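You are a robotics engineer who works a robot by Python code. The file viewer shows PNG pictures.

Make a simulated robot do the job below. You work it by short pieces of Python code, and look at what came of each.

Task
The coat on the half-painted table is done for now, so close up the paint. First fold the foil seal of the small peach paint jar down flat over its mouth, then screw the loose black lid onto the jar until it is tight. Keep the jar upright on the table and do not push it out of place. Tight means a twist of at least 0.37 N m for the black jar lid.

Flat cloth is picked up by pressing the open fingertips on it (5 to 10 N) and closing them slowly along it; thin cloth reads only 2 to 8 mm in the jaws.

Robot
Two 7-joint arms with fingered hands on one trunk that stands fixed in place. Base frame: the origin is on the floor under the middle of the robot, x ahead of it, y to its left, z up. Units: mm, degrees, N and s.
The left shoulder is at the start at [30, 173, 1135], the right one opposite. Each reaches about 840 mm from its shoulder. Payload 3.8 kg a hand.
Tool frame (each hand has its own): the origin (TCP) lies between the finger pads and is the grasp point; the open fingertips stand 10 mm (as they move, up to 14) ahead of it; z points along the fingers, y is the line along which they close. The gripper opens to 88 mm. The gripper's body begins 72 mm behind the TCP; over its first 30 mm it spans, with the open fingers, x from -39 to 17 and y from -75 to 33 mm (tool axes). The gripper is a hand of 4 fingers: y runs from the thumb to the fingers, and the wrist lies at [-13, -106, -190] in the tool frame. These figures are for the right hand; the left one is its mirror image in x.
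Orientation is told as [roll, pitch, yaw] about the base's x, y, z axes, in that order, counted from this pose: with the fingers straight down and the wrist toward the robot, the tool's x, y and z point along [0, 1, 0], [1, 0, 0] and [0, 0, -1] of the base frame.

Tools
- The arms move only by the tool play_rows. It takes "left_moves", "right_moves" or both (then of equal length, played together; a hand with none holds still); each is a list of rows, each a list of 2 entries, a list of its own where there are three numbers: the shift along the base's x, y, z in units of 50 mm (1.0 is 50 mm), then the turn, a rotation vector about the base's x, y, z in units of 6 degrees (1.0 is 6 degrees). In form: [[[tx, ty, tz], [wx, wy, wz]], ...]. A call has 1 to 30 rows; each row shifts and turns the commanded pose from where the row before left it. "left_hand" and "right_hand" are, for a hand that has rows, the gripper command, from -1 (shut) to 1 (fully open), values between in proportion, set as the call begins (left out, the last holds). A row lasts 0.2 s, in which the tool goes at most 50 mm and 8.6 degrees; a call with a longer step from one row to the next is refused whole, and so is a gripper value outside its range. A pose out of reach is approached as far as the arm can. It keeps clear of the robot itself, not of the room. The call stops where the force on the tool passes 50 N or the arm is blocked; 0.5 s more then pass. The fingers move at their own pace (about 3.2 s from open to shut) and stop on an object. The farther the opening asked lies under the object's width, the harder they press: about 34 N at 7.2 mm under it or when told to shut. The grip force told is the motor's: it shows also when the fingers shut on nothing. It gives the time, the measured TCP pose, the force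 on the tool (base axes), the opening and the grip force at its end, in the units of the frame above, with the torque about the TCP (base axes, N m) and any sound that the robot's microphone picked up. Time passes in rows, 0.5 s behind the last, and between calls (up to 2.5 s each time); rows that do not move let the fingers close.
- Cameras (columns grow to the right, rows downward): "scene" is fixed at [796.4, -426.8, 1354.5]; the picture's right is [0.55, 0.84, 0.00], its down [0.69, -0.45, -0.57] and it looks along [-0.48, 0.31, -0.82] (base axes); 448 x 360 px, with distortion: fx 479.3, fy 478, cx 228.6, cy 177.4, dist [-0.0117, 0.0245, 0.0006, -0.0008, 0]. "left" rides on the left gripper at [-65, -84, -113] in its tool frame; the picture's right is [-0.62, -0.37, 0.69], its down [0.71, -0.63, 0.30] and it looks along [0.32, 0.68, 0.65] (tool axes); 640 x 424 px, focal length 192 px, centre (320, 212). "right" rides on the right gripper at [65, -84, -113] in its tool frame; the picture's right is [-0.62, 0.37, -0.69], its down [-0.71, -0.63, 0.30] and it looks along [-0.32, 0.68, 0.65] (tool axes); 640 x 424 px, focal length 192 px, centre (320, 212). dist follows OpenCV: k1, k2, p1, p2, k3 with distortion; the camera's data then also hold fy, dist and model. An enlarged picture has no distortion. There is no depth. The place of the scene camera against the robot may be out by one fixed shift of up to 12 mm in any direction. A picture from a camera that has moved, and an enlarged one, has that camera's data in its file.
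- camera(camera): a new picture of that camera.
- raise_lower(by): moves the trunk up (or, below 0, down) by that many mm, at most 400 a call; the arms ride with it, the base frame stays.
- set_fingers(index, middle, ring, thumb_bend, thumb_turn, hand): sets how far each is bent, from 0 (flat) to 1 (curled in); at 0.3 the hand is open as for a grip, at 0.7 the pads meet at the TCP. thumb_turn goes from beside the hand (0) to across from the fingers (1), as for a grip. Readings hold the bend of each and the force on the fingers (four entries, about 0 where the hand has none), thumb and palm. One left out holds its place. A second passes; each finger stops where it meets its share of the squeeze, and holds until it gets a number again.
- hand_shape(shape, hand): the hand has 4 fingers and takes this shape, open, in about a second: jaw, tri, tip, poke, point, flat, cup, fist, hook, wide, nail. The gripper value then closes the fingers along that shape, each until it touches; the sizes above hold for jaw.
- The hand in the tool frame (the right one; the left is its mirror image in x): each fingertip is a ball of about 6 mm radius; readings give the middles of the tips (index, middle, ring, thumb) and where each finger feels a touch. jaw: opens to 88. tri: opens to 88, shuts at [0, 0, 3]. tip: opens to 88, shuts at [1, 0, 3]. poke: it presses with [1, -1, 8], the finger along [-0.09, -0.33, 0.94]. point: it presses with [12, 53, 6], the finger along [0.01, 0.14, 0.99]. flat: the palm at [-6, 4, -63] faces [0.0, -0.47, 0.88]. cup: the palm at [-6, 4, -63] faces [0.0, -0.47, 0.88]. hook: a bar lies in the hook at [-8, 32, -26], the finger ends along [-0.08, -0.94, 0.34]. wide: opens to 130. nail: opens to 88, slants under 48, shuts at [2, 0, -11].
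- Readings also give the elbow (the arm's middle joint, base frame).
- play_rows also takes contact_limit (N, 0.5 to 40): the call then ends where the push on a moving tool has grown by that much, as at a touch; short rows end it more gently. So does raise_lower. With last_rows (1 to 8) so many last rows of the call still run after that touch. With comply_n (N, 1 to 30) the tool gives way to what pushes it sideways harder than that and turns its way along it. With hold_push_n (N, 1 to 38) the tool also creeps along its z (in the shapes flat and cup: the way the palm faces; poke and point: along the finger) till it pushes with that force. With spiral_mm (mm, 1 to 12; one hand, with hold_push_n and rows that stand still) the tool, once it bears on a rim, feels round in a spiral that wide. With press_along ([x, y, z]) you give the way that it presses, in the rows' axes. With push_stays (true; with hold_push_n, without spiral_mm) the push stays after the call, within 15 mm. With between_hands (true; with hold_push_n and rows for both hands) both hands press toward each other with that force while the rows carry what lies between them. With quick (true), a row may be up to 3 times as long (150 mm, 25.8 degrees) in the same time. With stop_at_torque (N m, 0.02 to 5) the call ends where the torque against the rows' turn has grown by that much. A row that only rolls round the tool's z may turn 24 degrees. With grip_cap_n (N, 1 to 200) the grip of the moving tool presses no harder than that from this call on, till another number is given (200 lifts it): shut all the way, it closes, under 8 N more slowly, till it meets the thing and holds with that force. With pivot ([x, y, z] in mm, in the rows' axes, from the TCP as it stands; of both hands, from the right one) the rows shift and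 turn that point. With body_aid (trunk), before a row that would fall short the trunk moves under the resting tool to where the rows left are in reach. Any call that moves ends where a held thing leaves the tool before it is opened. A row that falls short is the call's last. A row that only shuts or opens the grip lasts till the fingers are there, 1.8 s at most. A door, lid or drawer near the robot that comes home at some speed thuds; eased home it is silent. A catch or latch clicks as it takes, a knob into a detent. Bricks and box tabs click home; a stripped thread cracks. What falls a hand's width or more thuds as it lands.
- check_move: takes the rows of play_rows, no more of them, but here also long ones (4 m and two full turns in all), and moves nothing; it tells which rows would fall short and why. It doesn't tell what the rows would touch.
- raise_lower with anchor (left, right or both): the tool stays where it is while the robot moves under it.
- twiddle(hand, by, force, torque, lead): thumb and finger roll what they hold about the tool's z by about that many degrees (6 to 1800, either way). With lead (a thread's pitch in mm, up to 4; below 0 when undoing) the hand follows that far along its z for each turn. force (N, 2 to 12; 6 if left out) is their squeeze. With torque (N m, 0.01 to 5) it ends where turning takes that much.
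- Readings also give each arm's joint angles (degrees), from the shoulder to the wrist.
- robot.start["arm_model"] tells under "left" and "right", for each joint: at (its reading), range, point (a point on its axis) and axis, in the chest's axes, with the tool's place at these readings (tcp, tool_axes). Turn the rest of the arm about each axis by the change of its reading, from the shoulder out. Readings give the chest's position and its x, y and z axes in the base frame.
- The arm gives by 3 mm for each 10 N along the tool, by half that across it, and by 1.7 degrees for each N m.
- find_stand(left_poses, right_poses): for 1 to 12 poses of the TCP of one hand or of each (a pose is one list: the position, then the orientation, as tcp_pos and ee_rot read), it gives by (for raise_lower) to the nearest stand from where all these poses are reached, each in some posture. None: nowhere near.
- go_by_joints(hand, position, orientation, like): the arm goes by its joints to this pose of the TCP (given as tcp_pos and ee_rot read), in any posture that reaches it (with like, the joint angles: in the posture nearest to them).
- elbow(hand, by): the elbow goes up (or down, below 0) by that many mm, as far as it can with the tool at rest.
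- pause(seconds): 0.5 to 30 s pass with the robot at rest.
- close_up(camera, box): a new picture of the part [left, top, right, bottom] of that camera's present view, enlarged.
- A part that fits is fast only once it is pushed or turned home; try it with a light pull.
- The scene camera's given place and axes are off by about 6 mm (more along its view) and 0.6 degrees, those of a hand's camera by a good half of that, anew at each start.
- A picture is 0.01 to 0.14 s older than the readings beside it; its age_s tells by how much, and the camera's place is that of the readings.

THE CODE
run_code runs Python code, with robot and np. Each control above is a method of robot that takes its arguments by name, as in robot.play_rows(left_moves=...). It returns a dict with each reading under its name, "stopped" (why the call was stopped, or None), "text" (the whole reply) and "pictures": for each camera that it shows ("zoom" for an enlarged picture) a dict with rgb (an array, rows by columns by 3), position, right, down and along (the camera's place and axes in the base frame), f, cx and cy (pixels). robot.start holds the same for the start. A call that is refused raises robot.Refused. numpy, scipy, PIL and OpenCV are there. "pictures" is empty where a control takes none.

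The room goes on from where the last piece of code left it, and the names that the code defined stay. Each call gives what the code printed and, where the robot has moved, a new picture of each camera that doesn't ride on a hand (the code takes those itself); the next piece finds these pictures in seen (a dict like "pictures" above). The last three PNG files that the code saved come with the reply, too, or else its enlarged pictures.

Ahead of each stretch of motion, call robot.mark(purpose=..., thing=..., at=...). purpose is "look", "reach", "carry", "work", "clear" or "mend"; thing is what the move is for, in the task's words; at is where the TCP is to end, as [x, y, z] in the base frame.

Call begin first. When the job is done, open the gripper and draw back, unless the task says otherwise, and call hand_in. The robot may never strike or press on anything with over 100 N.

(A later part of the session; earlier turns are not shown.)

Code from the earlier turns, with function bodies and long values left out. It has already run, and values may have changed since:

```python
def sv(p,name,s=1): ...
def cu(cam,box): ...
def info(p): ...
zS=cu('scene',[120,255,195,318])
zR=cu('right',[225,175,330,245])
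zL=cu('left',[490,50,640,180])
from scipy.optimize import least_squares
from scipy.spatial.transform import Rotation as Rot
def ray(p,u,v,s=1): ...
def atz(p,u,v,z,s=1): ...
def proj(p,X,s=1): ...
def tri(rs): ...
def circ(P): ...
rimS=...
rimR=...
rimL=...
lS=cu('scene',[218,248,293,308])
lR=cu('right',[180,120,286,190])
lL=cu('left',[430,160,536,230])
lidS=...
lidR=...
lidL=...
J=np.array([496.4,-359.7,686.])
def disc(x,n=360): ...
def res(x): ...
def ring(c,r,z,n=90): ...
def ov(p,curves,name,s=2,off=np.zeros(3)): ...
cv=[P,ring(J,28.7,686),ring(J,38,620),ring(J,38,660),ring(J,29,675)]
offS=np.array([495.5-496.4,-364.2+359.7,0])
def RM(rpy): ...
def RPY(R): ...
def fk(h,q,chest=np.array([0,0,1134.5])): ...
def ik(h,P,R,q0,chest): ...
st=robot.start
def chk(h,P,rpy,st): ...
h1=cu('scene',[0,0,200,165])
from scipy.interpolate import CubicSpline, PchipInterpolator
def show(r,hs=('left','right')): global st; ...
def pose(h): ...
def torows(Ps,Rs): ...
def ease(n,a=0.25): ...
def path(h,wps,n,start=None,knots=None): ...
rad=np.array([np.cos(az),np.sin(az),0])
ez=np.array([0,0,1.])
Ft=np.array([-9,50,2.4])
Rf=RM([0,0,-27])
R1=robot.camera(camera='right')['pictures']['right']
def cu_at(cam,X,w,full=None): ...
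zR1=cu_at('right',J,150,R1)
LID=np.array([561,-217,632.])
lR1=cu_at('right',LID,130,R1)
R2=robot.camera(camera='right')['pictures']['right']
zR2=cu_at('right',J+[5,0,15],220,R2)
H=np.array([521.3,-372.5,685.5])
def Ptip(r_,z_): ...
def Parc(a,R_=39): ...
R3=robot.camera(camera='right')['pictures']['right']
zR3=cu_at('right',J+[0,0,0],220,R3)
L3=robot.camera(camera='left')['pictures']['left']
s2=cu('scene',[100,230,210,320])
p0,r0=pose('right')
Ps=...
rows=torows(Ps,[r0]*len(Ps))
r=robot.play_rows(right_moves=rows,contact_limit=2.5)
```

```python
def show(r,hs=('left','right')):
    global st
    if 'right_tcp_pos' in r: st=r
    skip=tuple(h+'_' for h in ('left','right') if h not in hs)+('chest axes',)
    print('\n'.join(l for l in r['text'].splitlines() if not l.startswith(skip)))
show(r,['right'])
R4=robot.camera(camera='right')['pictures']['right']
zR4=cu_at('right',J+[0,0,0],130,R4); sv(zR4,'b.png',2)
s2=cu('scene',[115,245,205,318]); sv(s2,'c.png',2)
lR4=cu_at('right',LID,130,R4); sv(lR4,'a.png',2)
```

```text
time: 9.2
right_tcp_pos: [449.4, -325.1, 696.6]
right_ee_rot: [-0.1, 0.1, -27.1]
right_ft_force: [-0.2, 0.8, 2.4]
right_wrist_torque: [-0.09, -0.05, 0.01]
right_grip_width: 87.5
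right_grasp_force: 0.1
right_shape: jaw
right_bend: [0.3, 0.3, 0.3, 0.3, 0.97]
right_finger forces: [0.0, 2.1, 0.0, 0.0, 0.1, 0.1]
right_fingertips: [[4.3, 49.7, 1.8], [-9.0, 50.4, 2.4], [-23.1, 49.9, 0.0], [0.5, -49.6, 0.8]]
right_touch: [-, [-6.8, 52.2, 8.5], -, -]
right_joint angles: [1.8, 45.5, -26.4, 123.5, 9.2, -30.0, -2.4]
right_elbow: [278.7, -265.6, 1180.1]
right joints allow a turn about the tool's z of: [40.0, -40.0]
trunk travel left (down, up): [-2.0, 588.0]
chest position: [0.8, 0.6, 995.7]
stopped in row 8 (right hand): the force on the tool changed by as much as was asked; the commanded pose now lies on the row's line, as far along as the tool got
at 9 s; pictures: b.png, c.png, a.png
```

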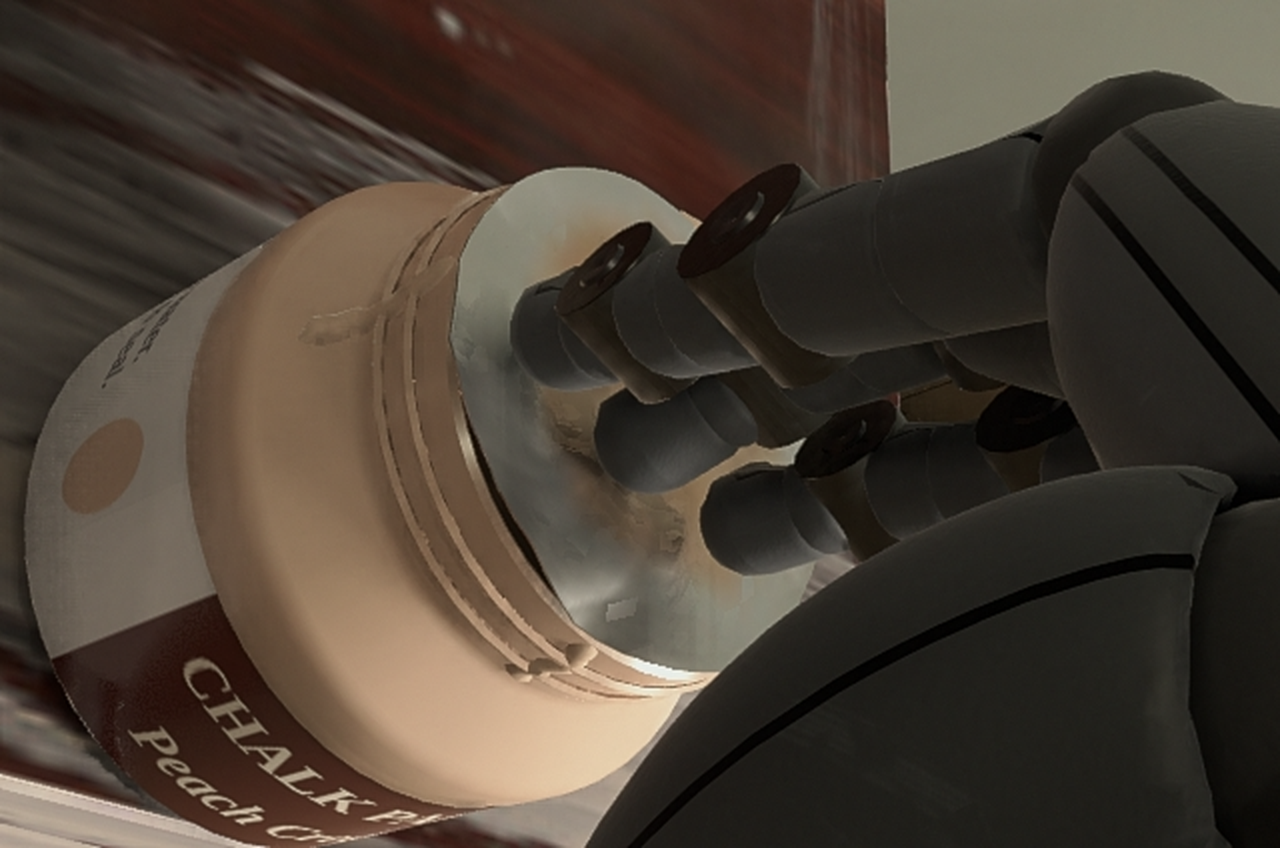

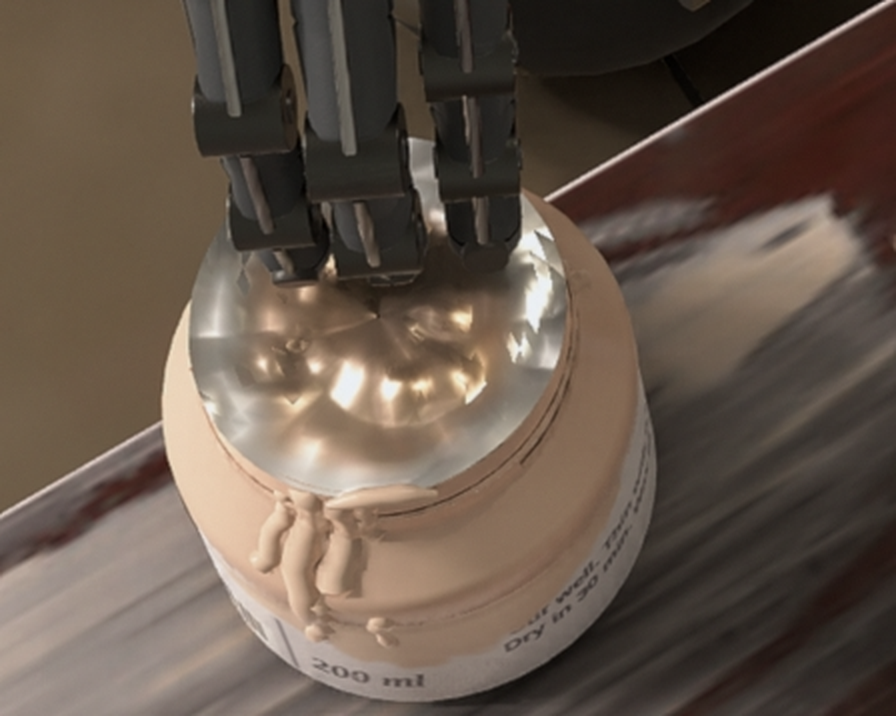

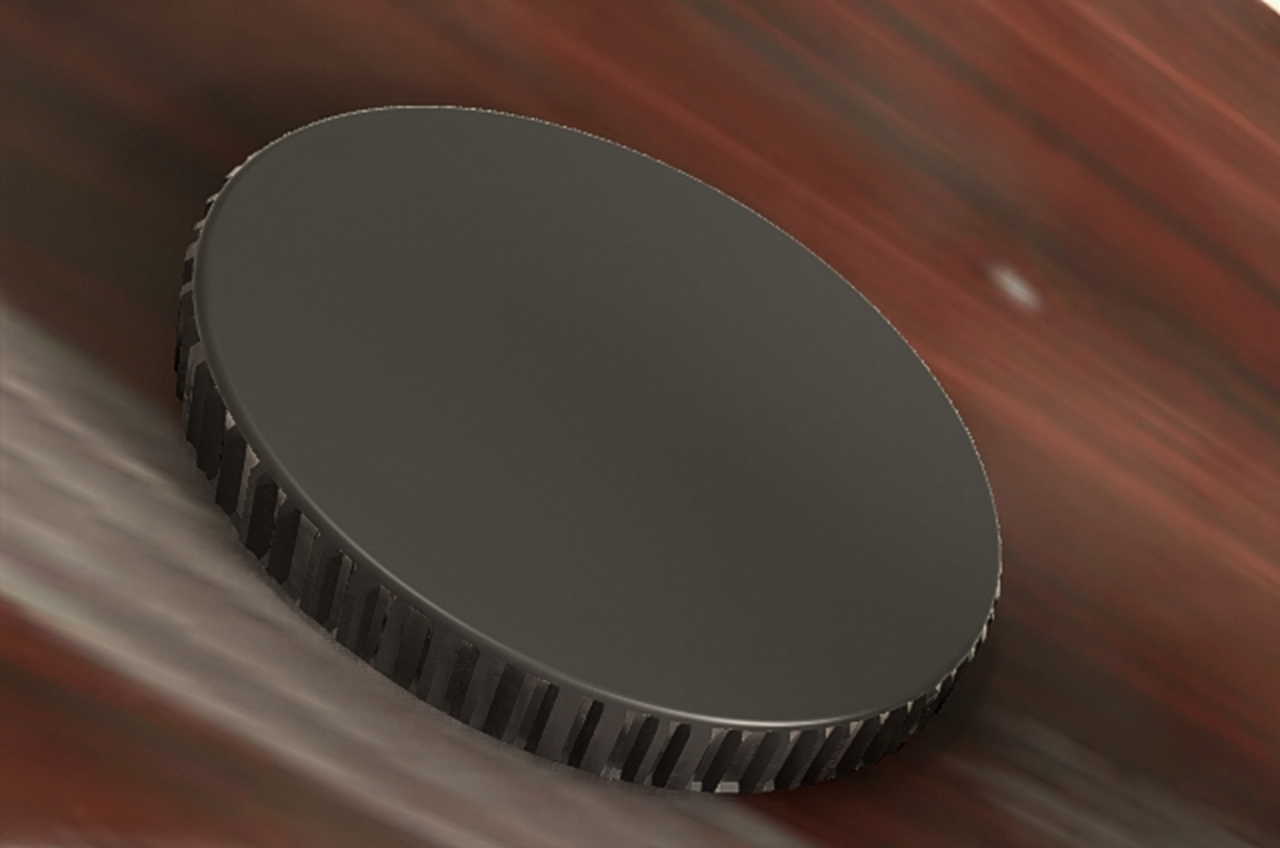

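```python
lidR1=[(630,191),(500,207),(400,245),(320,303),(272,375),(264,450),(295,530),(370,598),(480,645),(620,662),(760,645),(880,597),(955,520),(985,430),(965,345),(900,272),(800,220)]
lidR4=[(420,106),(320,120),(250,158),(205,225),(194,300),(220,400),(300,515),(420,615),(560,682),(700,722),(820,728),(920,697),(985,630),(1000,550),(980,450),(920,355),(820,257),(690,175),(560,126)]
botR4=[(185,435),(230,520),(300,610),(410,692),(530,752),(650,785),(740,793),(840,778),(900,748)]
rimR1=[(650,244),(560,268),(495,325),(458,410),(452,470),(470,535),(520,588),(600,608),(680,597),(750,548),(797,475),(812,400),(798,330),(720,258)]
def corr(p,c):
    B=np.c_[p['right'],p['down'],p['along']]; B2=B@Rot.from_rotvec(np.radians(c[3:6])).as_matrix()
    q=dict(p); q['position']=p['position']+B@c[:3]; q['right'],q['down'],q['along']=B2.T; return q
def cres(p,pts,s,c,r_,z):
    out=[]
    for u,v in pts:
        X=atz(p,u,v,z,s); out.append(np.linalg.norm(X[:2]-c[:2])-r_)
    return np.array(out)/np.sqrt(len(pts))*2/0.5
p4,r4=pose('right'); tips4=[p4+r4@np.array(t_) for t_ in st['right_fingertips']]
def BA(x):
    cS,cR,cL=x[0:6],x[6:12],x[12:18]; Jc=x[18:22]; Lc=x[22:26]; zt=x[26]; sp=np.r_[x[27:29],zt]; rb=x[29]
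    o=[cS[:3]/8,cS[3:]/0.5,cR[:3]/2.5,cR[3:]/0.3,cL[:3]/2.5,cL[3:]/0.3,[(Jc[2]-686.8)/1.0,(rb-Lc[3]-0.5)/0.2]]
    for p,c,pts,s in ((zS,cS,rimS,2.5),(zR,cR,rimR,2),(zL,cL,rimL,2),(zR1,cR,rimR1,2)): o.append(cres(corr(p,c),pts,s,Jc,Jc[3],Jc[2]))
    for p,c,pts,s in ((lS,cS,lidS,2.5),(lR,cR,lidR,2),(lL,cL,lidL,2),(lR1,cR,lidR1,2),(lR4,cR,lidR4,2)): o.append(cres(corr(p,c),pts,s,Lc,Lc[3],Lc[2]))
    o.append(cres(corr(lR4,cR),botR4,2,Lc,rb,zt))
    for p,c,uv in ((lR,cR,(876,412)),(lL,cL,(402,156)),(lR1,cR,(1065,156)),(lR4,cR,(1016,286))):
        oo,d=ray(corr(p,c),*uv,2); o.append(np.cross(sp-oo,d)/0.7)
    for T,uv in zip(tips4,((562,335),(645,442),(748,525))):
        oo,d=ray(corr(zR4,cR),*uv,2); o.append(np.cross(T-oo,d)/1.0)
    return np.concatenate(o)
s=least_squares(BA,np.r_[np.zeros(18),496.4,-359.7,686,28.4,561,-217,632,32.3,620,618,-240,32.8]); xb=s.x
np.set_printoptions(suppress=True,precision=2,linewidth=160)
print(xb[:18].reshape(3,6),xb[18:],s.cost)
cS,cR,cL=xb[0:6],xb[6:12],xb[12:18]
for yaw in (30,45,60,75,90): print(yaw,chk('right',[561,-217,632],[0,0,yaw],st)['text'].splitlines()[0])
for yaw in (60,75,90,105,-90,-120,-150): print('jar',yaw,chk('right',[497,-360,685],[0,0,yaw],st)['text'].splitlines()[0])
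for rpy in ([-80,0,0],[-80,0,12],[-75,0,0],[-75,0,12],[-70,0,8],[-65,0,8]): print(rpy,chk('left',[497,-360,650],rpy,st)['text'].splitlines()[0])
```

```text
[[ 2.42 -0.15  1.26  0.02 -0.11 -0.06]
 [ 3.41  1.07  0.83 -0.12 -0.15 -0.11]
 [ 0.48 -1.67 -1.37  0.22  0.05 -0.03]] [ 496.45 -362.94  687.1    28.55  561.12 -220.07  632.24   32.32  620.63  619.83 -243.52   32.8 ] 9.562041163838279
30 every row is in reach
45 every row is in reach
60 every row is in reach
75 every row is in reach
90 every row is in reach
jar 60 every row is in reach
jar 75 every row is in reach
jar 90 every row is in reach
jar 105 every row is in reach
jar -90 every row is in reach
jar -120 every row is in reach
jar -150 every row is in reach
[-80, 0, 0] every row is in reach
[-80, 0, 12] every row is in reach
[-75, 0, 0] every row is in reach
[-75, 0, 12] every row is in reach
[-70, 0, 8] every row is in reach
[-65, 0, 8] every row is in reach
at 9 s; pictures: scene
```

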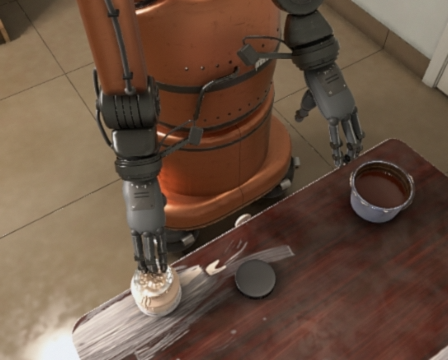

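```python
J=np.array([496.5,-362.9,687.1]); LID=np.array([561.1,-220.1,632.2]); ZT=620.6
YG=80
cl=np.array([-3.,0,0])
PG=LID-RM([0,0,YG])@cl; PG[2]=633
p0,r0=pose('right')
rows=path('right',[(p0+[3,5,20],[0,0,-22]),([510,-265,708],[0,0,35]),([PG[0],PG[1],660],[0,0,YG])],17,knots=[0,0.12,0.58,1])
extra=[[[0,0,-27/50],[0,0,0]],[[0,0,75/50],[0,0,0]],[list((J-LID)*[1,1,0]/50),[0,0,0]],[[0,0,-17/50],[0,0,0]]]+[[[0,0,0],[0,0,-5]]]*9
print(robot.check_move(right_moves=rows+extra)['text'])
```

```text
max step 15.478140678303362 10.725837524803257
every row is in reach
right fingertips at the last pose, as now bent (base frame): [[445.0, -359.0, 689.0], [446.0, -345.0, 688.0], [449.0, -331.0, 691.0], [543.0, -371.0, 690.0]]
at 9 s; pictures: scene
```

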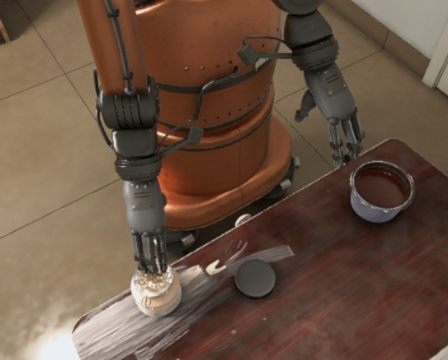

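```python
p0,r0=pose('right'); n=16
s_=ease(n,0.17); e0=RPY(r0)
Es=e0+np.outer(s_,np.array([0,0,YG])-e0)
Ps=PchipInterpolator([0,2.5,9,14,16],[p0,p0+[4,6,18],[510,-268,706],[PG[0]-2,PG[1]-2,668],[PG[0],PG[1],658]])(np.arange(n+1))
rows=torows(Ps,[RM(e) for e in Es]); print(max(np.linalg.norm(r_[1]) for r_ in rows)*6)
robot.mark(purpose='reach',thing='black jar lid',at=PG.tolist())
r=robot.play_rows(right_moves=rows); show(r,['right'])
R5=robot.camera(camera='right')['pictures']['right']
lidc=[ring(LID,32.3,632.2),ring(LID,32.8,ZT)]
lR5=cu_at('right',LID+[0,0,10],230,R5); ov(corr(lR5,cR),lidc,'a.png')
L5=robot.camera(camera='left')['pictures']['left']
p,R_=pose('right'); tips=[[p+R_@np.array(t_)] for t_ in st['right_fingertips']]
lL5=cu_at('left',LID+[0,0,20],200,L5); ov(corr(lL5,cL),lidc+tips,'b.png')
s5=cu('scene',[110,200,320,340]); ov(corr(s5,cS),lidc+tips,'c.png',2.5)
```

```text
7.721379465115118
time: 12.9
right_tcp_pos: [557.4, -220.0, 658.8]
right_ee_rot: [0.2, -0.2, 80.0]
right_ft_force: [0.8, -0.9, 0.2]
right_wrist_torque: [-0.06, 0.0, -0.04]
right_grip_width: 87.8
right_grasp_force: 0.2
right_shape: jaw
right_bend: [0.3, 0.3, 0.3, 0.3, 0.97]
right_finger forces: [0.0, 0.0, 0.1, 0.1, 0.1, 0.1]
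right_fingertips: [[4.3, 49.7, 1.8], [-9.0, 50.4, 2.4], [-23.1, 49.9, 0.0], [0.5, -49.6, 0.8]]
right_joint angles: [46.8, 83.4, 60.2, 63.6, -51.7, 59.1, -78.4]
right_elbow: [273.1, -378.9, 939.8]
right joints allow a turn about the tool's z of: [40.0, -40.0]
trunk travel left (down, up): [-2.0, 588.0]
chest position: [1.0, 0.5, 995.7]
at 13 s; pictures: scene, a.png, b.png, c.png
```

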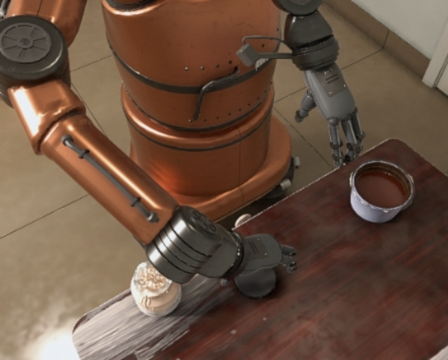

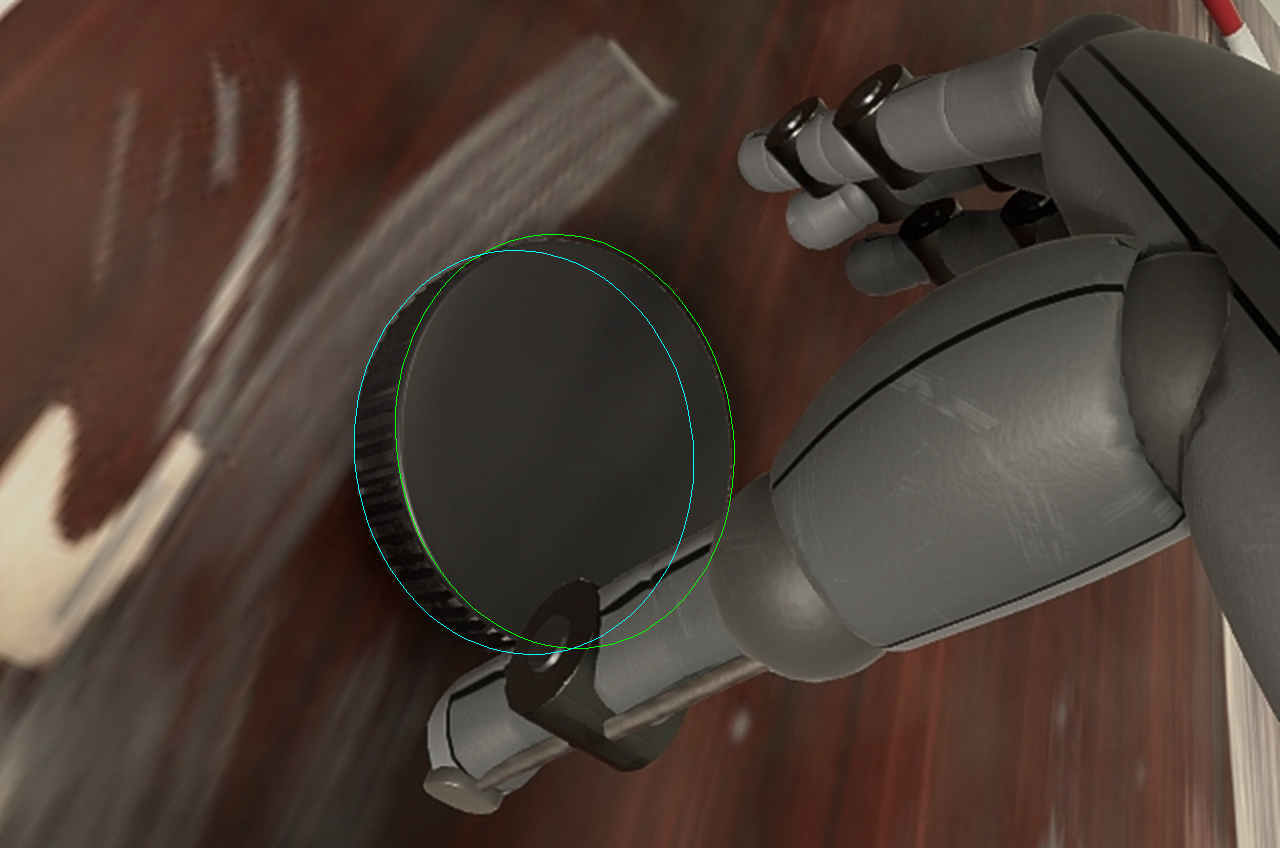

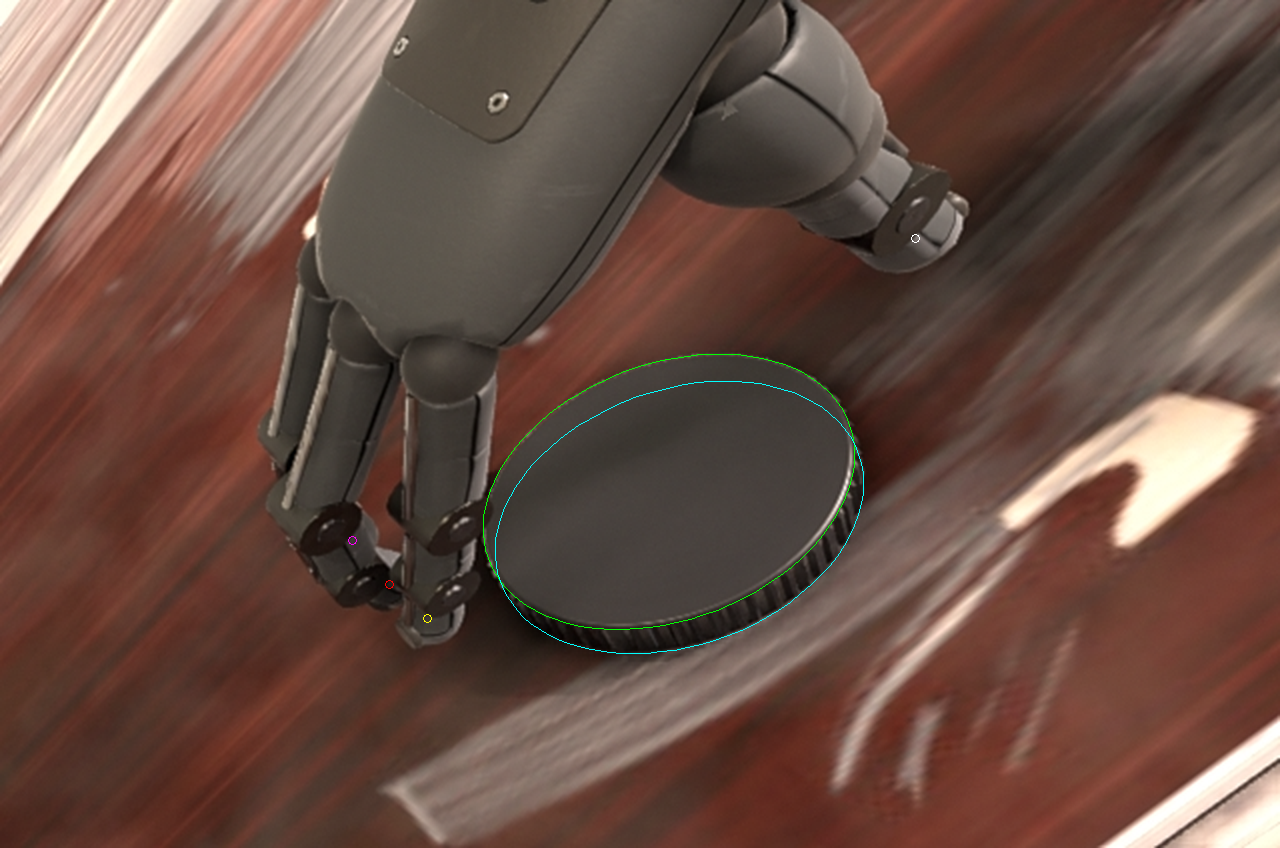

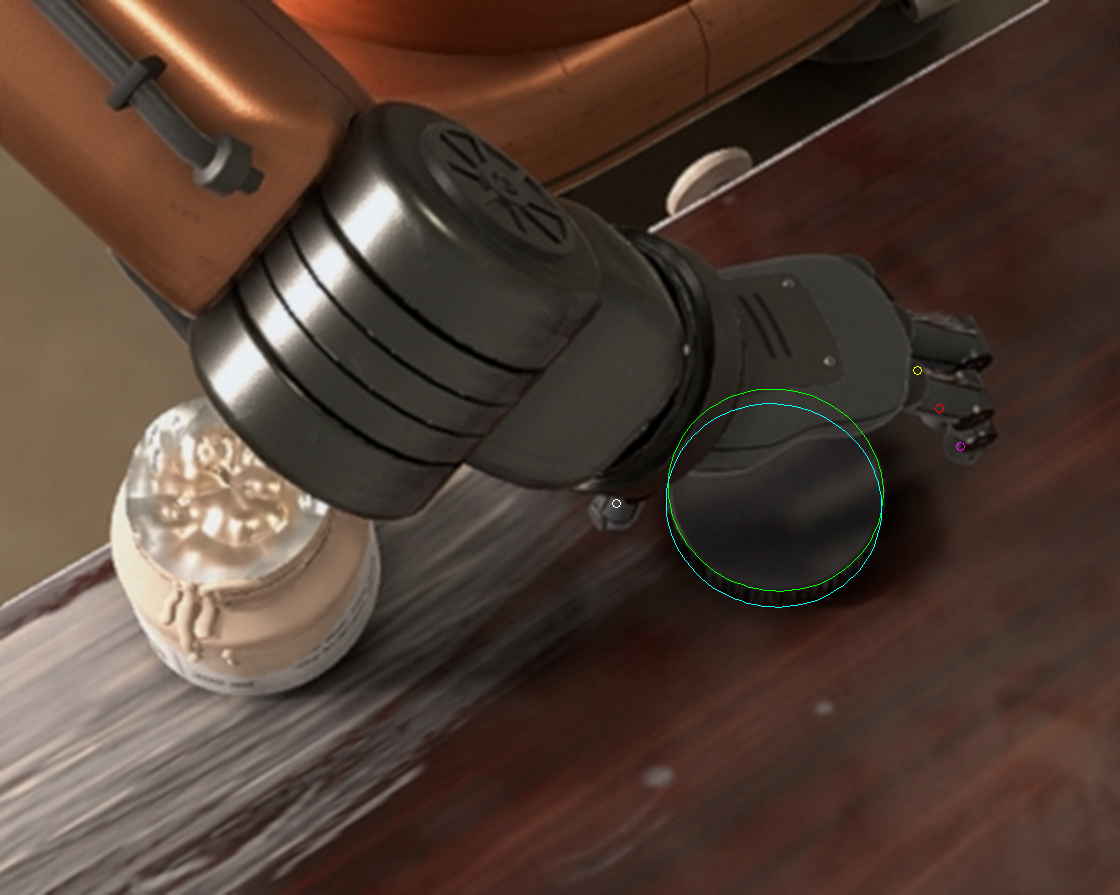

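```python
jS=cu('scene',[120,255,195,318]); sv(jS,'c.png',2)
rows=path('right',[([PG[0]+0.3,PG[1],632.8],[0,0,YG])],6)
r=robot.play_rows(right_moves=rows,right_hand=76/44-1,contact_limit=4); show(r,['right'])
R6=robot.camera(camera='right')['pictures']['right']
lR6=cu_at('right',LID,180,R6); ov(corr(lR6,cR),lidc,'a.png')
p,R_=pose('right'); print([ (p+R_@np.array(t_)-LID).round(1) for t_ in st['right_fingertips']])
```

```text
max step 5.347483516973116 0.05811836495406802
time: 14.5
right_tcp_pos: [558.8, -218.0, 632.4]
right_ee_rot: [-0.2, 0.2, 80.0]
right_ft_force: [-0.1, 0.4, -0.6]
right_wrist_torque: [-0.01, 0.01, -0.01]
right_grip_width: 76.2
right_grasp_force: 0.1
right_shape: jaw
right_bend: [0.35, 0.35, 0.35, 0.36, 0.98]
right_finger forces: [0.1, 0.0, 0.1, 0.0, 0.0, 0.1]
right_fingertips: [[4.9, 44.3, 3.5], [-9.6, 43.5, 3.5], [-23.4, 44.1, 0.0], [0.6, -45.3, 3.3]]
right_joint angles: [46.7, 86.9, 60.4, 60.8, -53.9, 58.4, -80.2]
right_elbow: [273.3, -372.2, 917.3]
right joints allow a turn about the tool's z of: [40.0, -30.0]
trunk travel left (down, up): [-2.0, 588.0]
chest position: [1.0, 0.5, 995.5]
[array([ 0.6, 46.6, -3.5]), array([14.7, 43.3, -3.4]), array([28.4, 41.5,  0.1]), array([-10.7, -42.4,  -2.9])]
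at 14 s; pictures: scene, c.png, a.png
```

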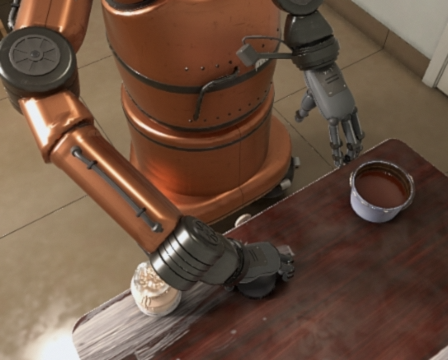

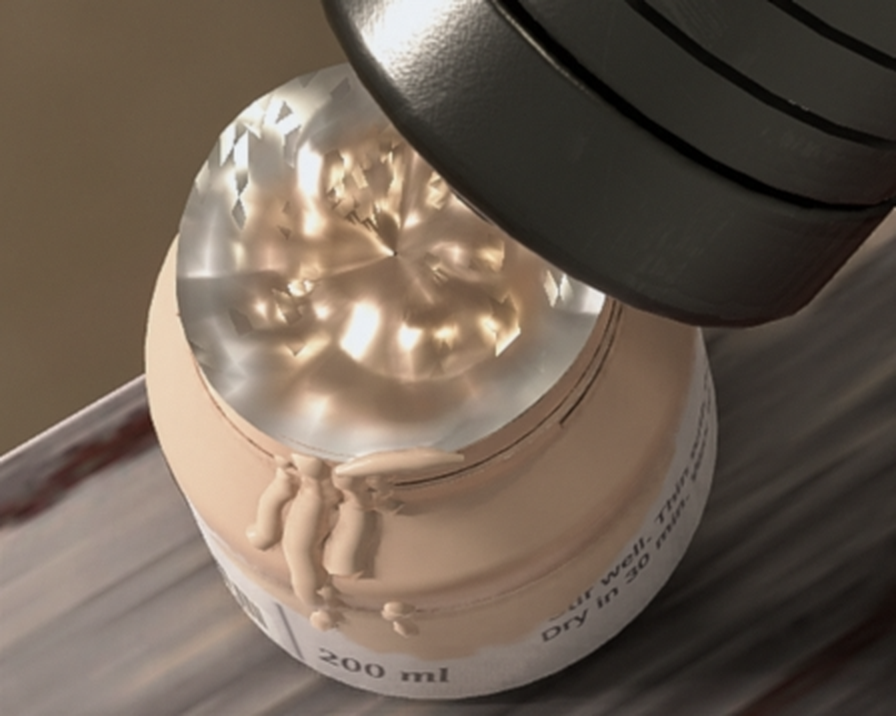

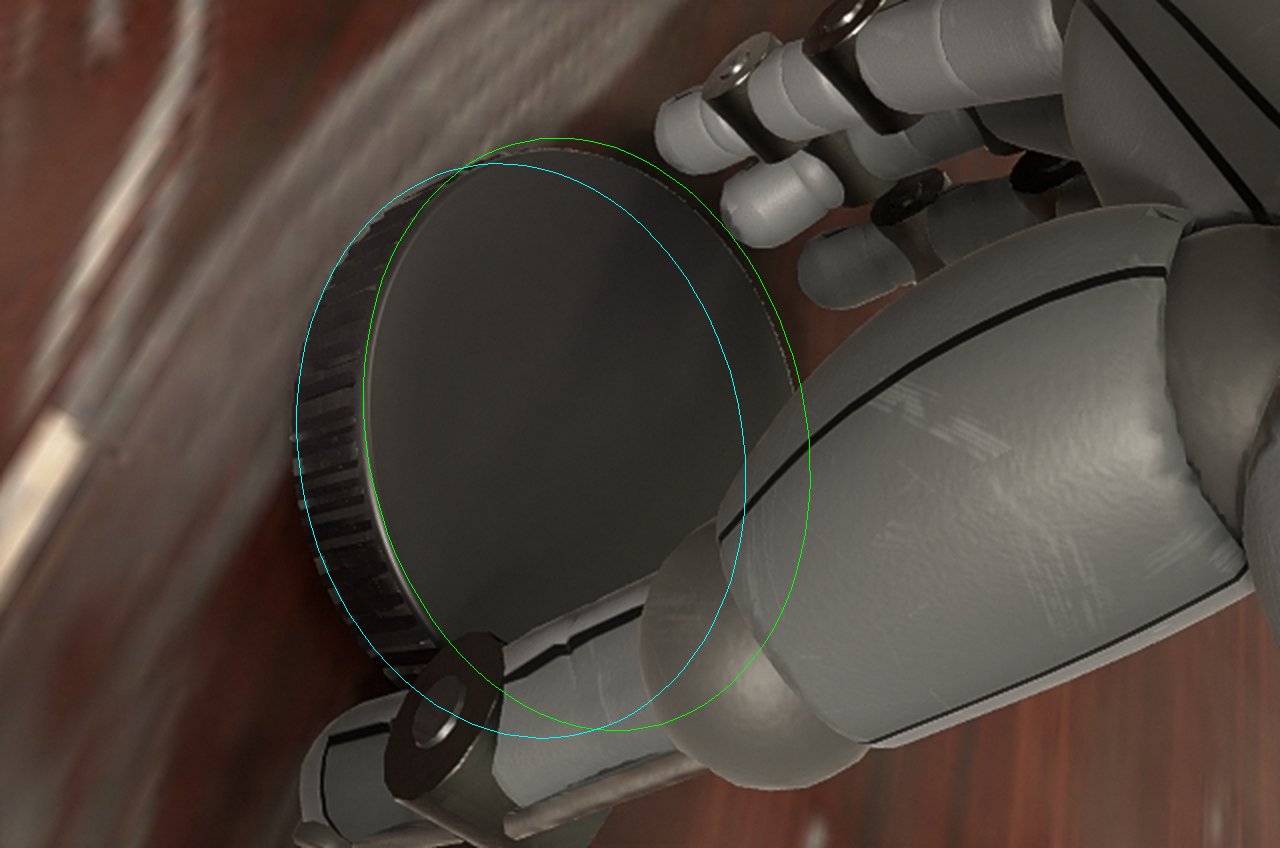

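```python
Z=[[0,0,0],[0,0,0]]
def sh(x,y,z,w=(0,0,0)): return [[x/50,y/50,z/50],[w[0]/6,w[1]/6,w[2]/6]]
r=robot.play_rows(right_moves=[sh(-0.4,-1.8,-0.8),Z,Z,Z,Z],right_hand=-1,grip_cap_n=26); show(r,['right'])
R6=robot.camera(camera='right')['pictures']['right']
lR6=cu_at('right',LID,180,R6); ov(corr(lR6,cR),lidc,'a.png')
p,R_=pose('right'); print([ (p+R_@np.array(t_)-LID).round(1) for t_ in st['right_fingertips']])
lL6=cu_at('left',LID+[0,0,10],140); ov(corr(lL6,cL),lidc,'b.png')
```

```text
time: 16.0
right_tcp_pos: [558.7, -221.2, 631.3]
right_ee_rot: [-0.2, 0.2, 80.0]
right_ft_force: [0.7, -0.3, 0.1]
right_mean force: [0.05, -0.16, -0.19]
right_wrist_torque: [-0.02, 0.01, 0.01]
right_grip_width: 57.1
right_grasp_force: 26.1
right_shape: jaw
right_bend: [0.44, 0.43, 0.48, 0.46, 0.99]
right_finger forces: [13.4, 8.0, 2.8, 0.0, 23.9, 0.0]
right_fingertips: [[6.1, 34.5, 1.7], [-10.4, 35.7, 2.8], [-23.2, 30.8, -0.3], [-0.1, -35.7, 3.2]]
right_touch: [[5.2, 31.9, 2.6], [-9.3, 31.6, 1.7], [-20.9, 27.3, 0.0], [0.2, -32.7, 3.3]]
right_joint angles: [46.9, 86.9, 60.4, 60.8, -53.9, 58.5, -80.4]
right_elbow: [272.5, -376.7, 922.2]
right joints allow a turn about the tool's z of: [40.0, -30.0]
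trunk travel left (down, up): [-2.0, 588.0]
chest position: [1.0, 0.5, 995.5]
[array([-2.4, 33.9, -2.7]), array([14. , 32.2, -3.8]), array([25.8, 25.2, -0.6]), array([ -8.5, -36.3,  -4. ])]
at 16 s; pictures: scene, a.png, b.png
```

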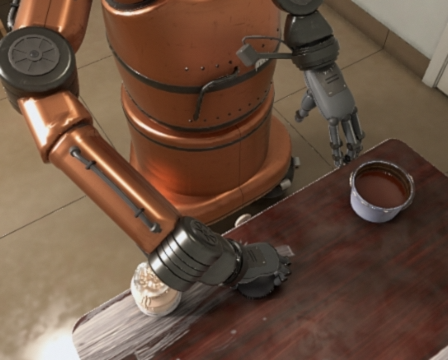

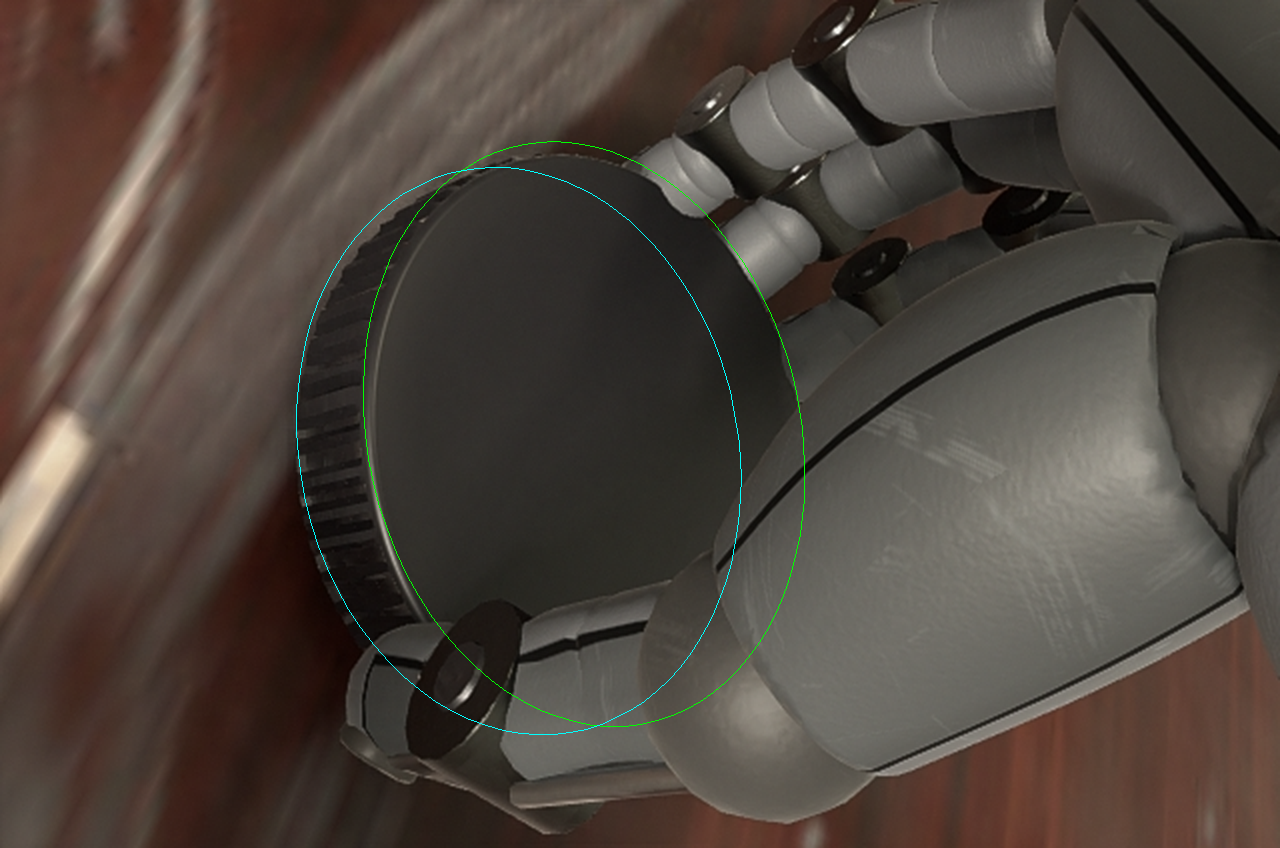

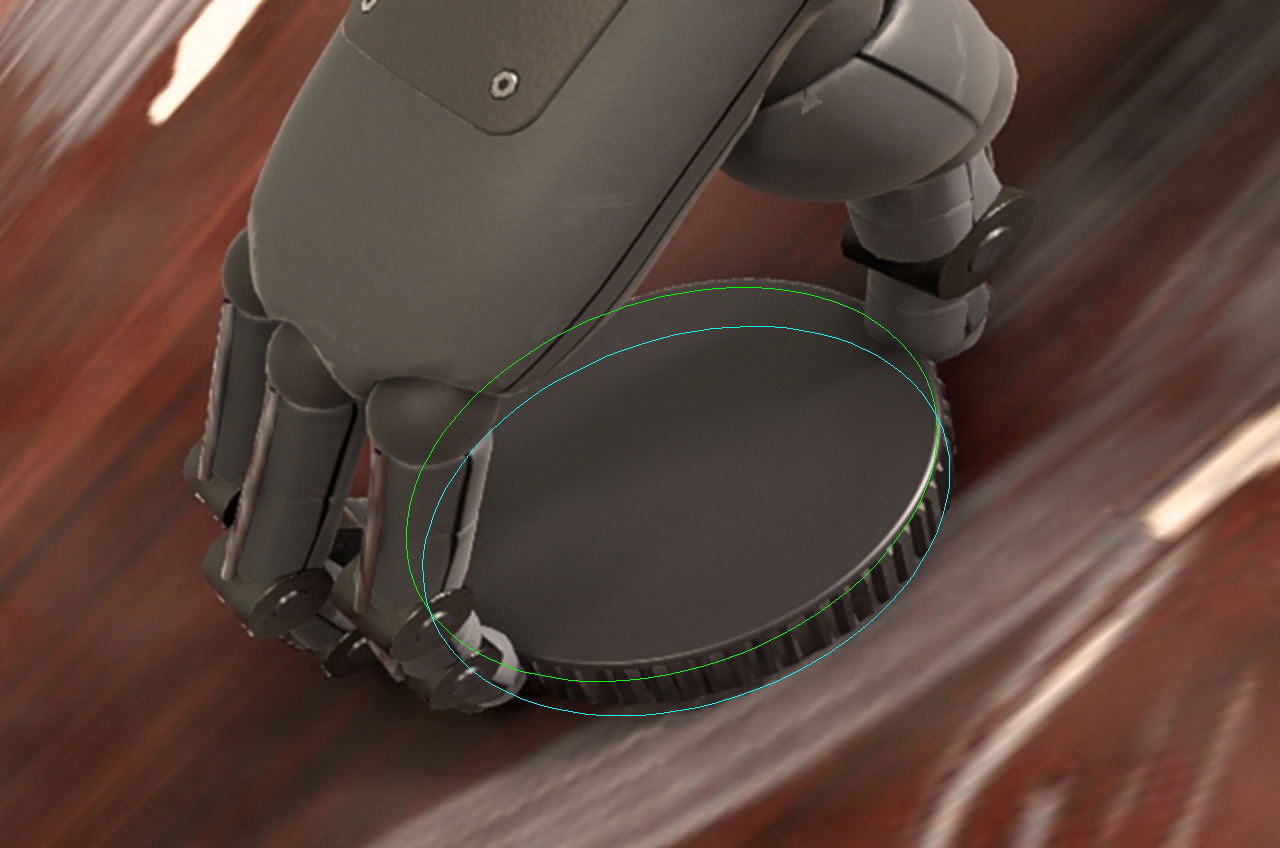

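```python
def tray(p,c,uv,s,P,E):
    o,d=ray(corr(p,c),*uv,s); R_=RM(E); return R_.T@(o-np.array(P)),R_.T@d
P5=[557.4,-220.0,658.8];E5=[0.2,-0.2,80.0]; Ps0=robot.start['right_tcp_pos'];Es0=robot.start['right_ee_rot']
for nm,a,b in (('iDIP',(793,123),(452,595)),('iPIP',(870,95),(465,528)),('iMCP',(1090,62),(447,372)),('tIP',(548,642),(912,213)),('tMCP',(800,595),(835,165)),('thenar',(950,450),(770,115))):
    print(nm,tri([tray(lR5,cR,a,2,P5,E5),tray(lL5,cL,b,2,P5,E5)]))
for nm,a,b in (('iMCP',(438,460),(447,372)),('mMCP',(362,505),(365,330)),('rMCP',(273,522),(330,268))):
    print(nm,tri([tray(h1,cS,a,2.5,Ps0,Es0),tray(lL5,cL,b,2,P5,E5)]))
for nm,uv,y in (('rPIP out',(328,700),52),('rDIP out',(375,787),54),('rtip',(420,810),50),('palm out',(180,460),10),('palm out2',(60,260),-35)):
    o,d=tray(h1,cS,uv,2.5,Ps0,Es0); print(nm,o+d*(y-o[1])/d[1])
jc=[ring(J,28.5,687.1),ring(J,37.2,624),ring(J,37.2,657),ring(J,36.8,662),ring(J,29,675)]
ov(corr(zR4,cR),jc,'a.png'); ov(corr(zS,cS),jc,'b.png',2.5)
```

```text
iDIP (array([ 10.4 ,  44.16, -10.19]), [0.1, 0.1])
iPIP (array([ 12.48,  36.31, -30.53]), [0.4, 0.4])
iMCP (array([  8.58,  25.5 , -65.03]), [0.0, 0.0])
tIP (array([  7.1 , -45.07, -16.25]), [0.3, 0.3])
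tMCP (array([  2.7 , -36.62, -39.89]), [2.7, 2.7])
thenar (array([  6.23, -28.31, -60.2 ]), [0.4, 0.4])
iMCP (array([ 10.21,  25.36, -68.46]), [1.1, 1.1])
mMCP (array([ -8.49,  28.69, -68.53]), [0.7, 0.7])
rMCP (array([-25.68,  24.66, -69.25]), [1.2, 1.2])
rPIP out [-32.93  52.   -45.49]
rDIP out [-31.46  54.   -17.86]
rtip [-24.19  50.    -0.65]
palm out [-36.96  10.   -81.79]
palm out2 [ -38.97  -35.   -102.56]
at 16 s; pictures: a.png, b.png
```

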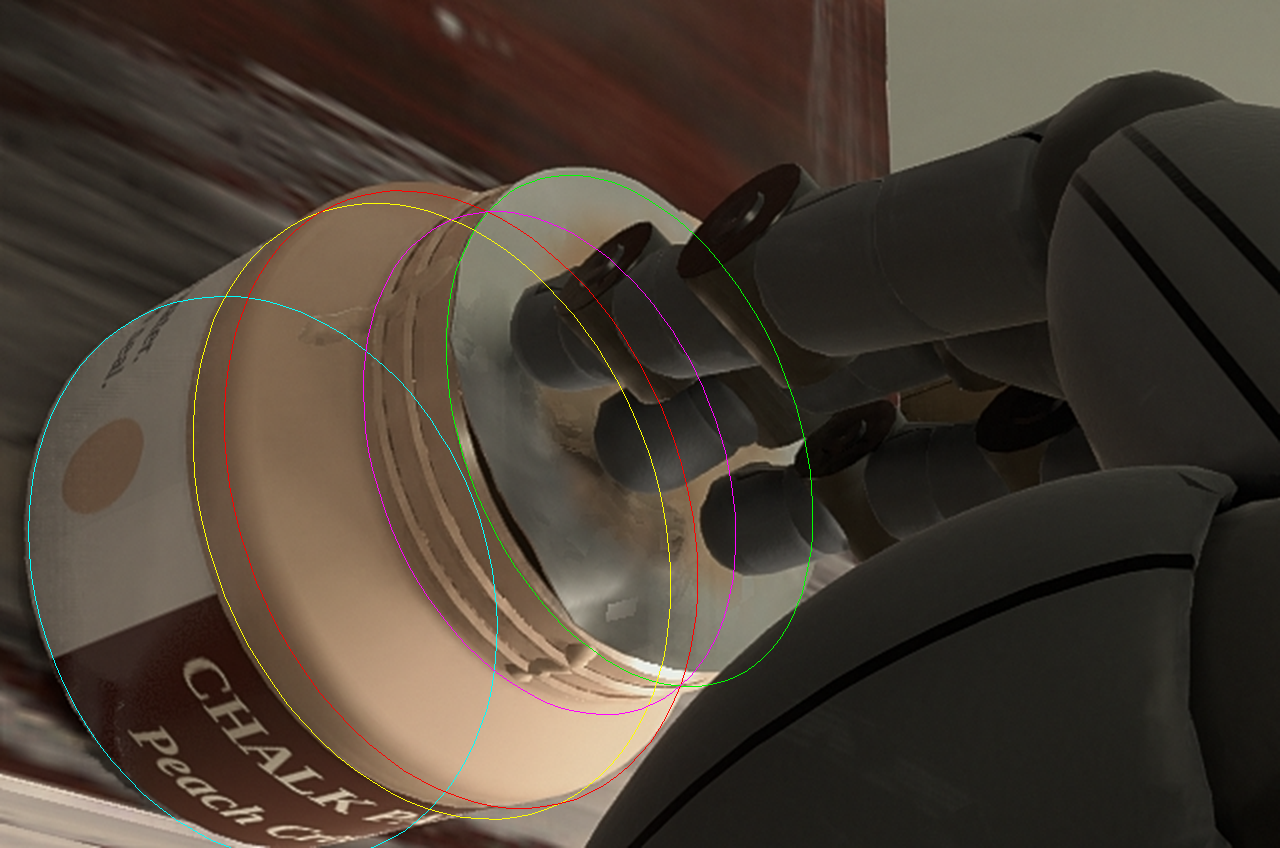

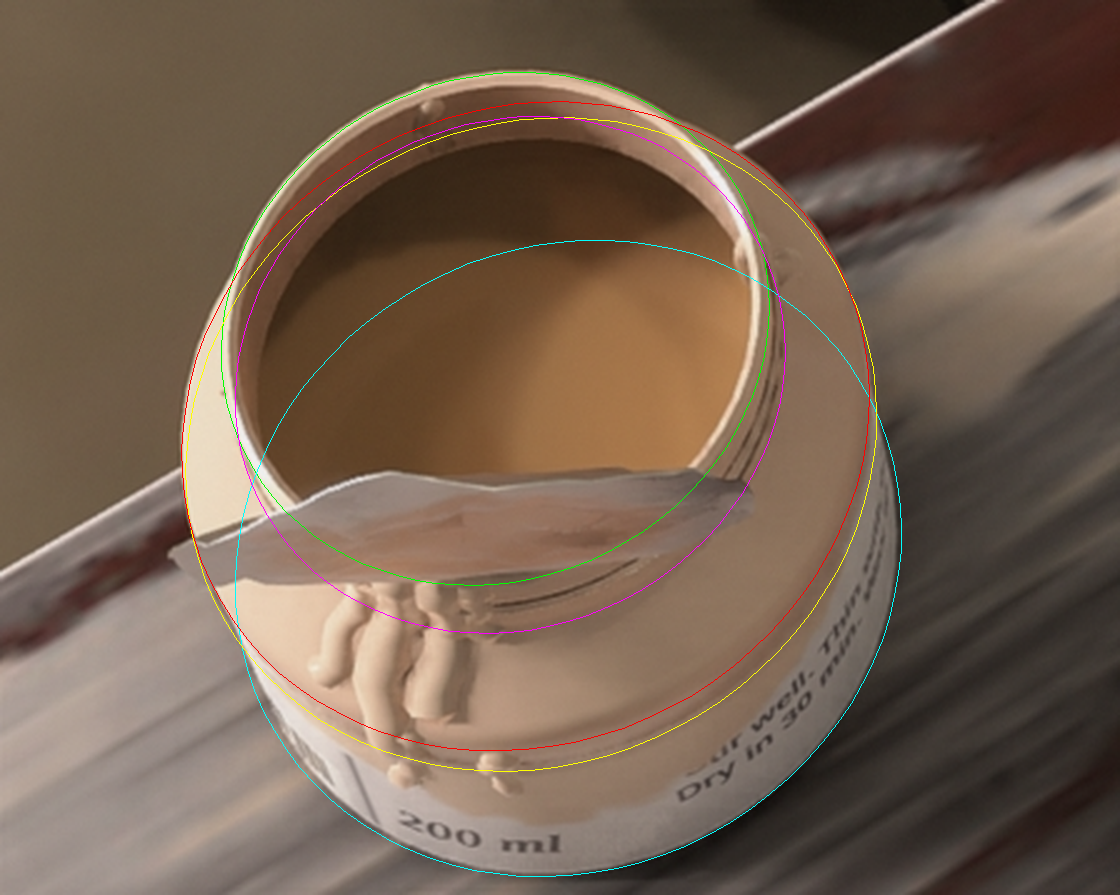

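```python
def handmodel(h,op=50):
    k=op/50
    S=[(5,op,2,6.5),(4.5,44*k,-10,7),(6,36*k**.5,-31,8),(7.5,30,-49,8),(9,25,-67,10),(-9,op,2,6.5),(-9,55*k,-12,7),(-9,54*k**.5,-35,8),(-9,41,-52,8),(-8.5,29,-68,10),
       (-23,op,0,6.5),(-24,52*k,-17,7),(-25,48*k**.5,-42,8),(-26,25,-69,10),(0,-op,1,7),(0,-45*k,-16,8),(1,-36,-39,10),(3,-27,-60,14),(3,-20,-82,13),
       (3,5,-85,14),(-23,5,-85,15),(0,-25,-100,16),(-23,-25,-100,16),(65,-84,-115,18),(-13,-106,-190,55),(-13,-85,-162,45)]
    for a in np.linspace(0,2*np.pi,10,endpoint=False): S.append((-13+35*np.cos(a),-60+35*0.8*np.sin(a),-128-35*0.6*np.sin(a),14))
    S=np.array(S,float)
    if h=='left': S[:,0]*=-1
    return S
def place(h,P,R_,op=50):
    S=handmodel(h,op); return P+S[:,:3]@R_.T,S[:,3]
def gap(A,B): return (np.linalg.norm(A[0][:,None]-B[0][None],axis=2)-A[1][:,None]-B[1][None]).min()
EL=np.array([-76,0,8.]); aL=np.array([np.sin(np.radians(8)),-np.cos(np.radians(8)),0])
PL=np.array([J[0],J[1],652.5])-5.5*aL
pl,rl=pose('left'); pr,rr=pose('right'); n=16
cl=np.array([-2.7,0,0]); PH=J-RM([0,0,YG])@cl; PH[2]=708
tt=np.arange(n+1)
sx=np.r_[0,0,ease(12,0.4),1,1][:n+1]
Pr=pr+np.outer(sx,PH-pr); Pr[:,2]=PchipInterpolator([0,1,4,7,11,15,16],[pr[2],pr[2]+6,685,716,718,708,708])(tt)
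Er=RPY(rr)+np.outer(sx,np.array([0,0,YG])-RPY(rr))
PLp=PL-48*aL+[0,0,4]
sl=np.r_[0,0,ease(14,0.4)]; sz=np.r_[0,ease(14,0.4),1]; se=np.r_[ease(14,0.25),1,1]
Pl=pl+np.outer(sl,PLp-pl); Pl[:,2]=pl[2]+sz*(PLp[2]-pl[2]); El=RPY(rl)+np.outer(se,EL-RPY(rl))
for i in range(n+1):
    A=place('left',Pl[i],RM(El[i])); B=place('right',Pr[i],RM(Er[i]),36)
    onT=A[0][:,0]+A[1]*0.5>463
    print(i,Pl[i].round(),Pr[i].round(),'hands',round(gap(A,B)),'table',round((A[0][onT,2]-A[1][onT]).min()-ZT,1),'lid-jar',round(np.linalg.norm(Pr[i,:2]-J[:2])-70),round(Pr[i,2]-10.7-688))
rl_=torows(Pl,[RM(e) for e in El]); rr_=torows(Pr,[RM(e) for e in Er])
print(max(np.linalg.norm(r_[1]) for r_ in rl_)*6,max(np.linalg.norm(r_[0]) for r_ in rl_)*50)
print(robot.check_move(left_moves=rl_+[sh(*(PL-PLp))]+[Z]*10,right_moves=rr_+[Z,sh(0,0,-19)]+[sh(0,0,0,(0,0,-30))]*9)['text'])
```

```text
0 [491. -63. 803.] [ 559. -221.  631.] hands 148 table 174.1 lid-jar 85 -67
1 [491. -63. 803.] [ 559. -221.  637.] hands 144 table 173.8 lid-jar 85 -61
2 [491. -63. 800.] [ 559. -221.  650.] hands 135 table 170.4 lid-jar 85 -48
3 [491. -68. 795.] [ 557. -225.  669.] hands 123 table 163.2 lid-jar 81 -30
4 [491. -77. 786.] [ 554. -232.  685.] hands 111 table 152.0 lid-jar 73 -14
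5 [491. -92. 775.] [ 549. -243.  698.] hands 100 table 138.3 lid-jar 61 0
6 [ 491. -110.  761.] [ 542. -257.  710.] hands 89 table 121.8 lid-jar 45 12
7 [ 490. -134.  745.] [ 534. -274.  716.] hands 81 table 104.1 lid-jar 26 17
8 [ 490. -160.  730.] [ 526. -292.  717.] hands 75 table 86.5 lid-jar 7 18
9 [ 490. -186.  714.] [ 518. -309.  717.] hands 73 table 69.2 lid-jar -12 19
10 [ 490. -212.  699.] [ 510. -327.  718.] hands 70 table 52.2 lid-jar -31 19
11 [ 490. -239.  685.] [ 504. -341.  718.] hands 66 table 36.9 lid-jar -47 19
12 [ 489. -262.  674.] [ 499. -352.  716.] hands 60 table 24.8 lid-jar -59 18
13 [ 489. -281.  665.] [ 495. -359.  713.] hands 55 table 15.9 lid-jar -66 14
14 [ 489. -295.  659.] [ 494. -362.  710.] hands 50 table 10.0 lid-jar -67 11
15 [ 489. -305.  656.] [ 494. -362.  708.] hands 45 table 7.1 lid-jar -67 9
16 [ 489. -310.  656.] [ 494. -362.  708.] hands 43 table 7.1 lid-jar -67 9
6.8396811146931 30.374804293403713
every row is in reach
left fingertips at the last pose, as now bent (base frame): [[544.0, -353.0, 657.0], [545.0, -350.0, 644.0], [544.0, -344.0, 631.0], [446.0, -365.0, 653.0]]
right fingertips at the last pose, as now bent (base frame): [[460.0, -362.0, 687.0], [461.0, -346.0, 687.0], [469.0, -334.0, 689.0], [529.0, -368.0, 686.0]]
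at 16 s; pictures: scene
```

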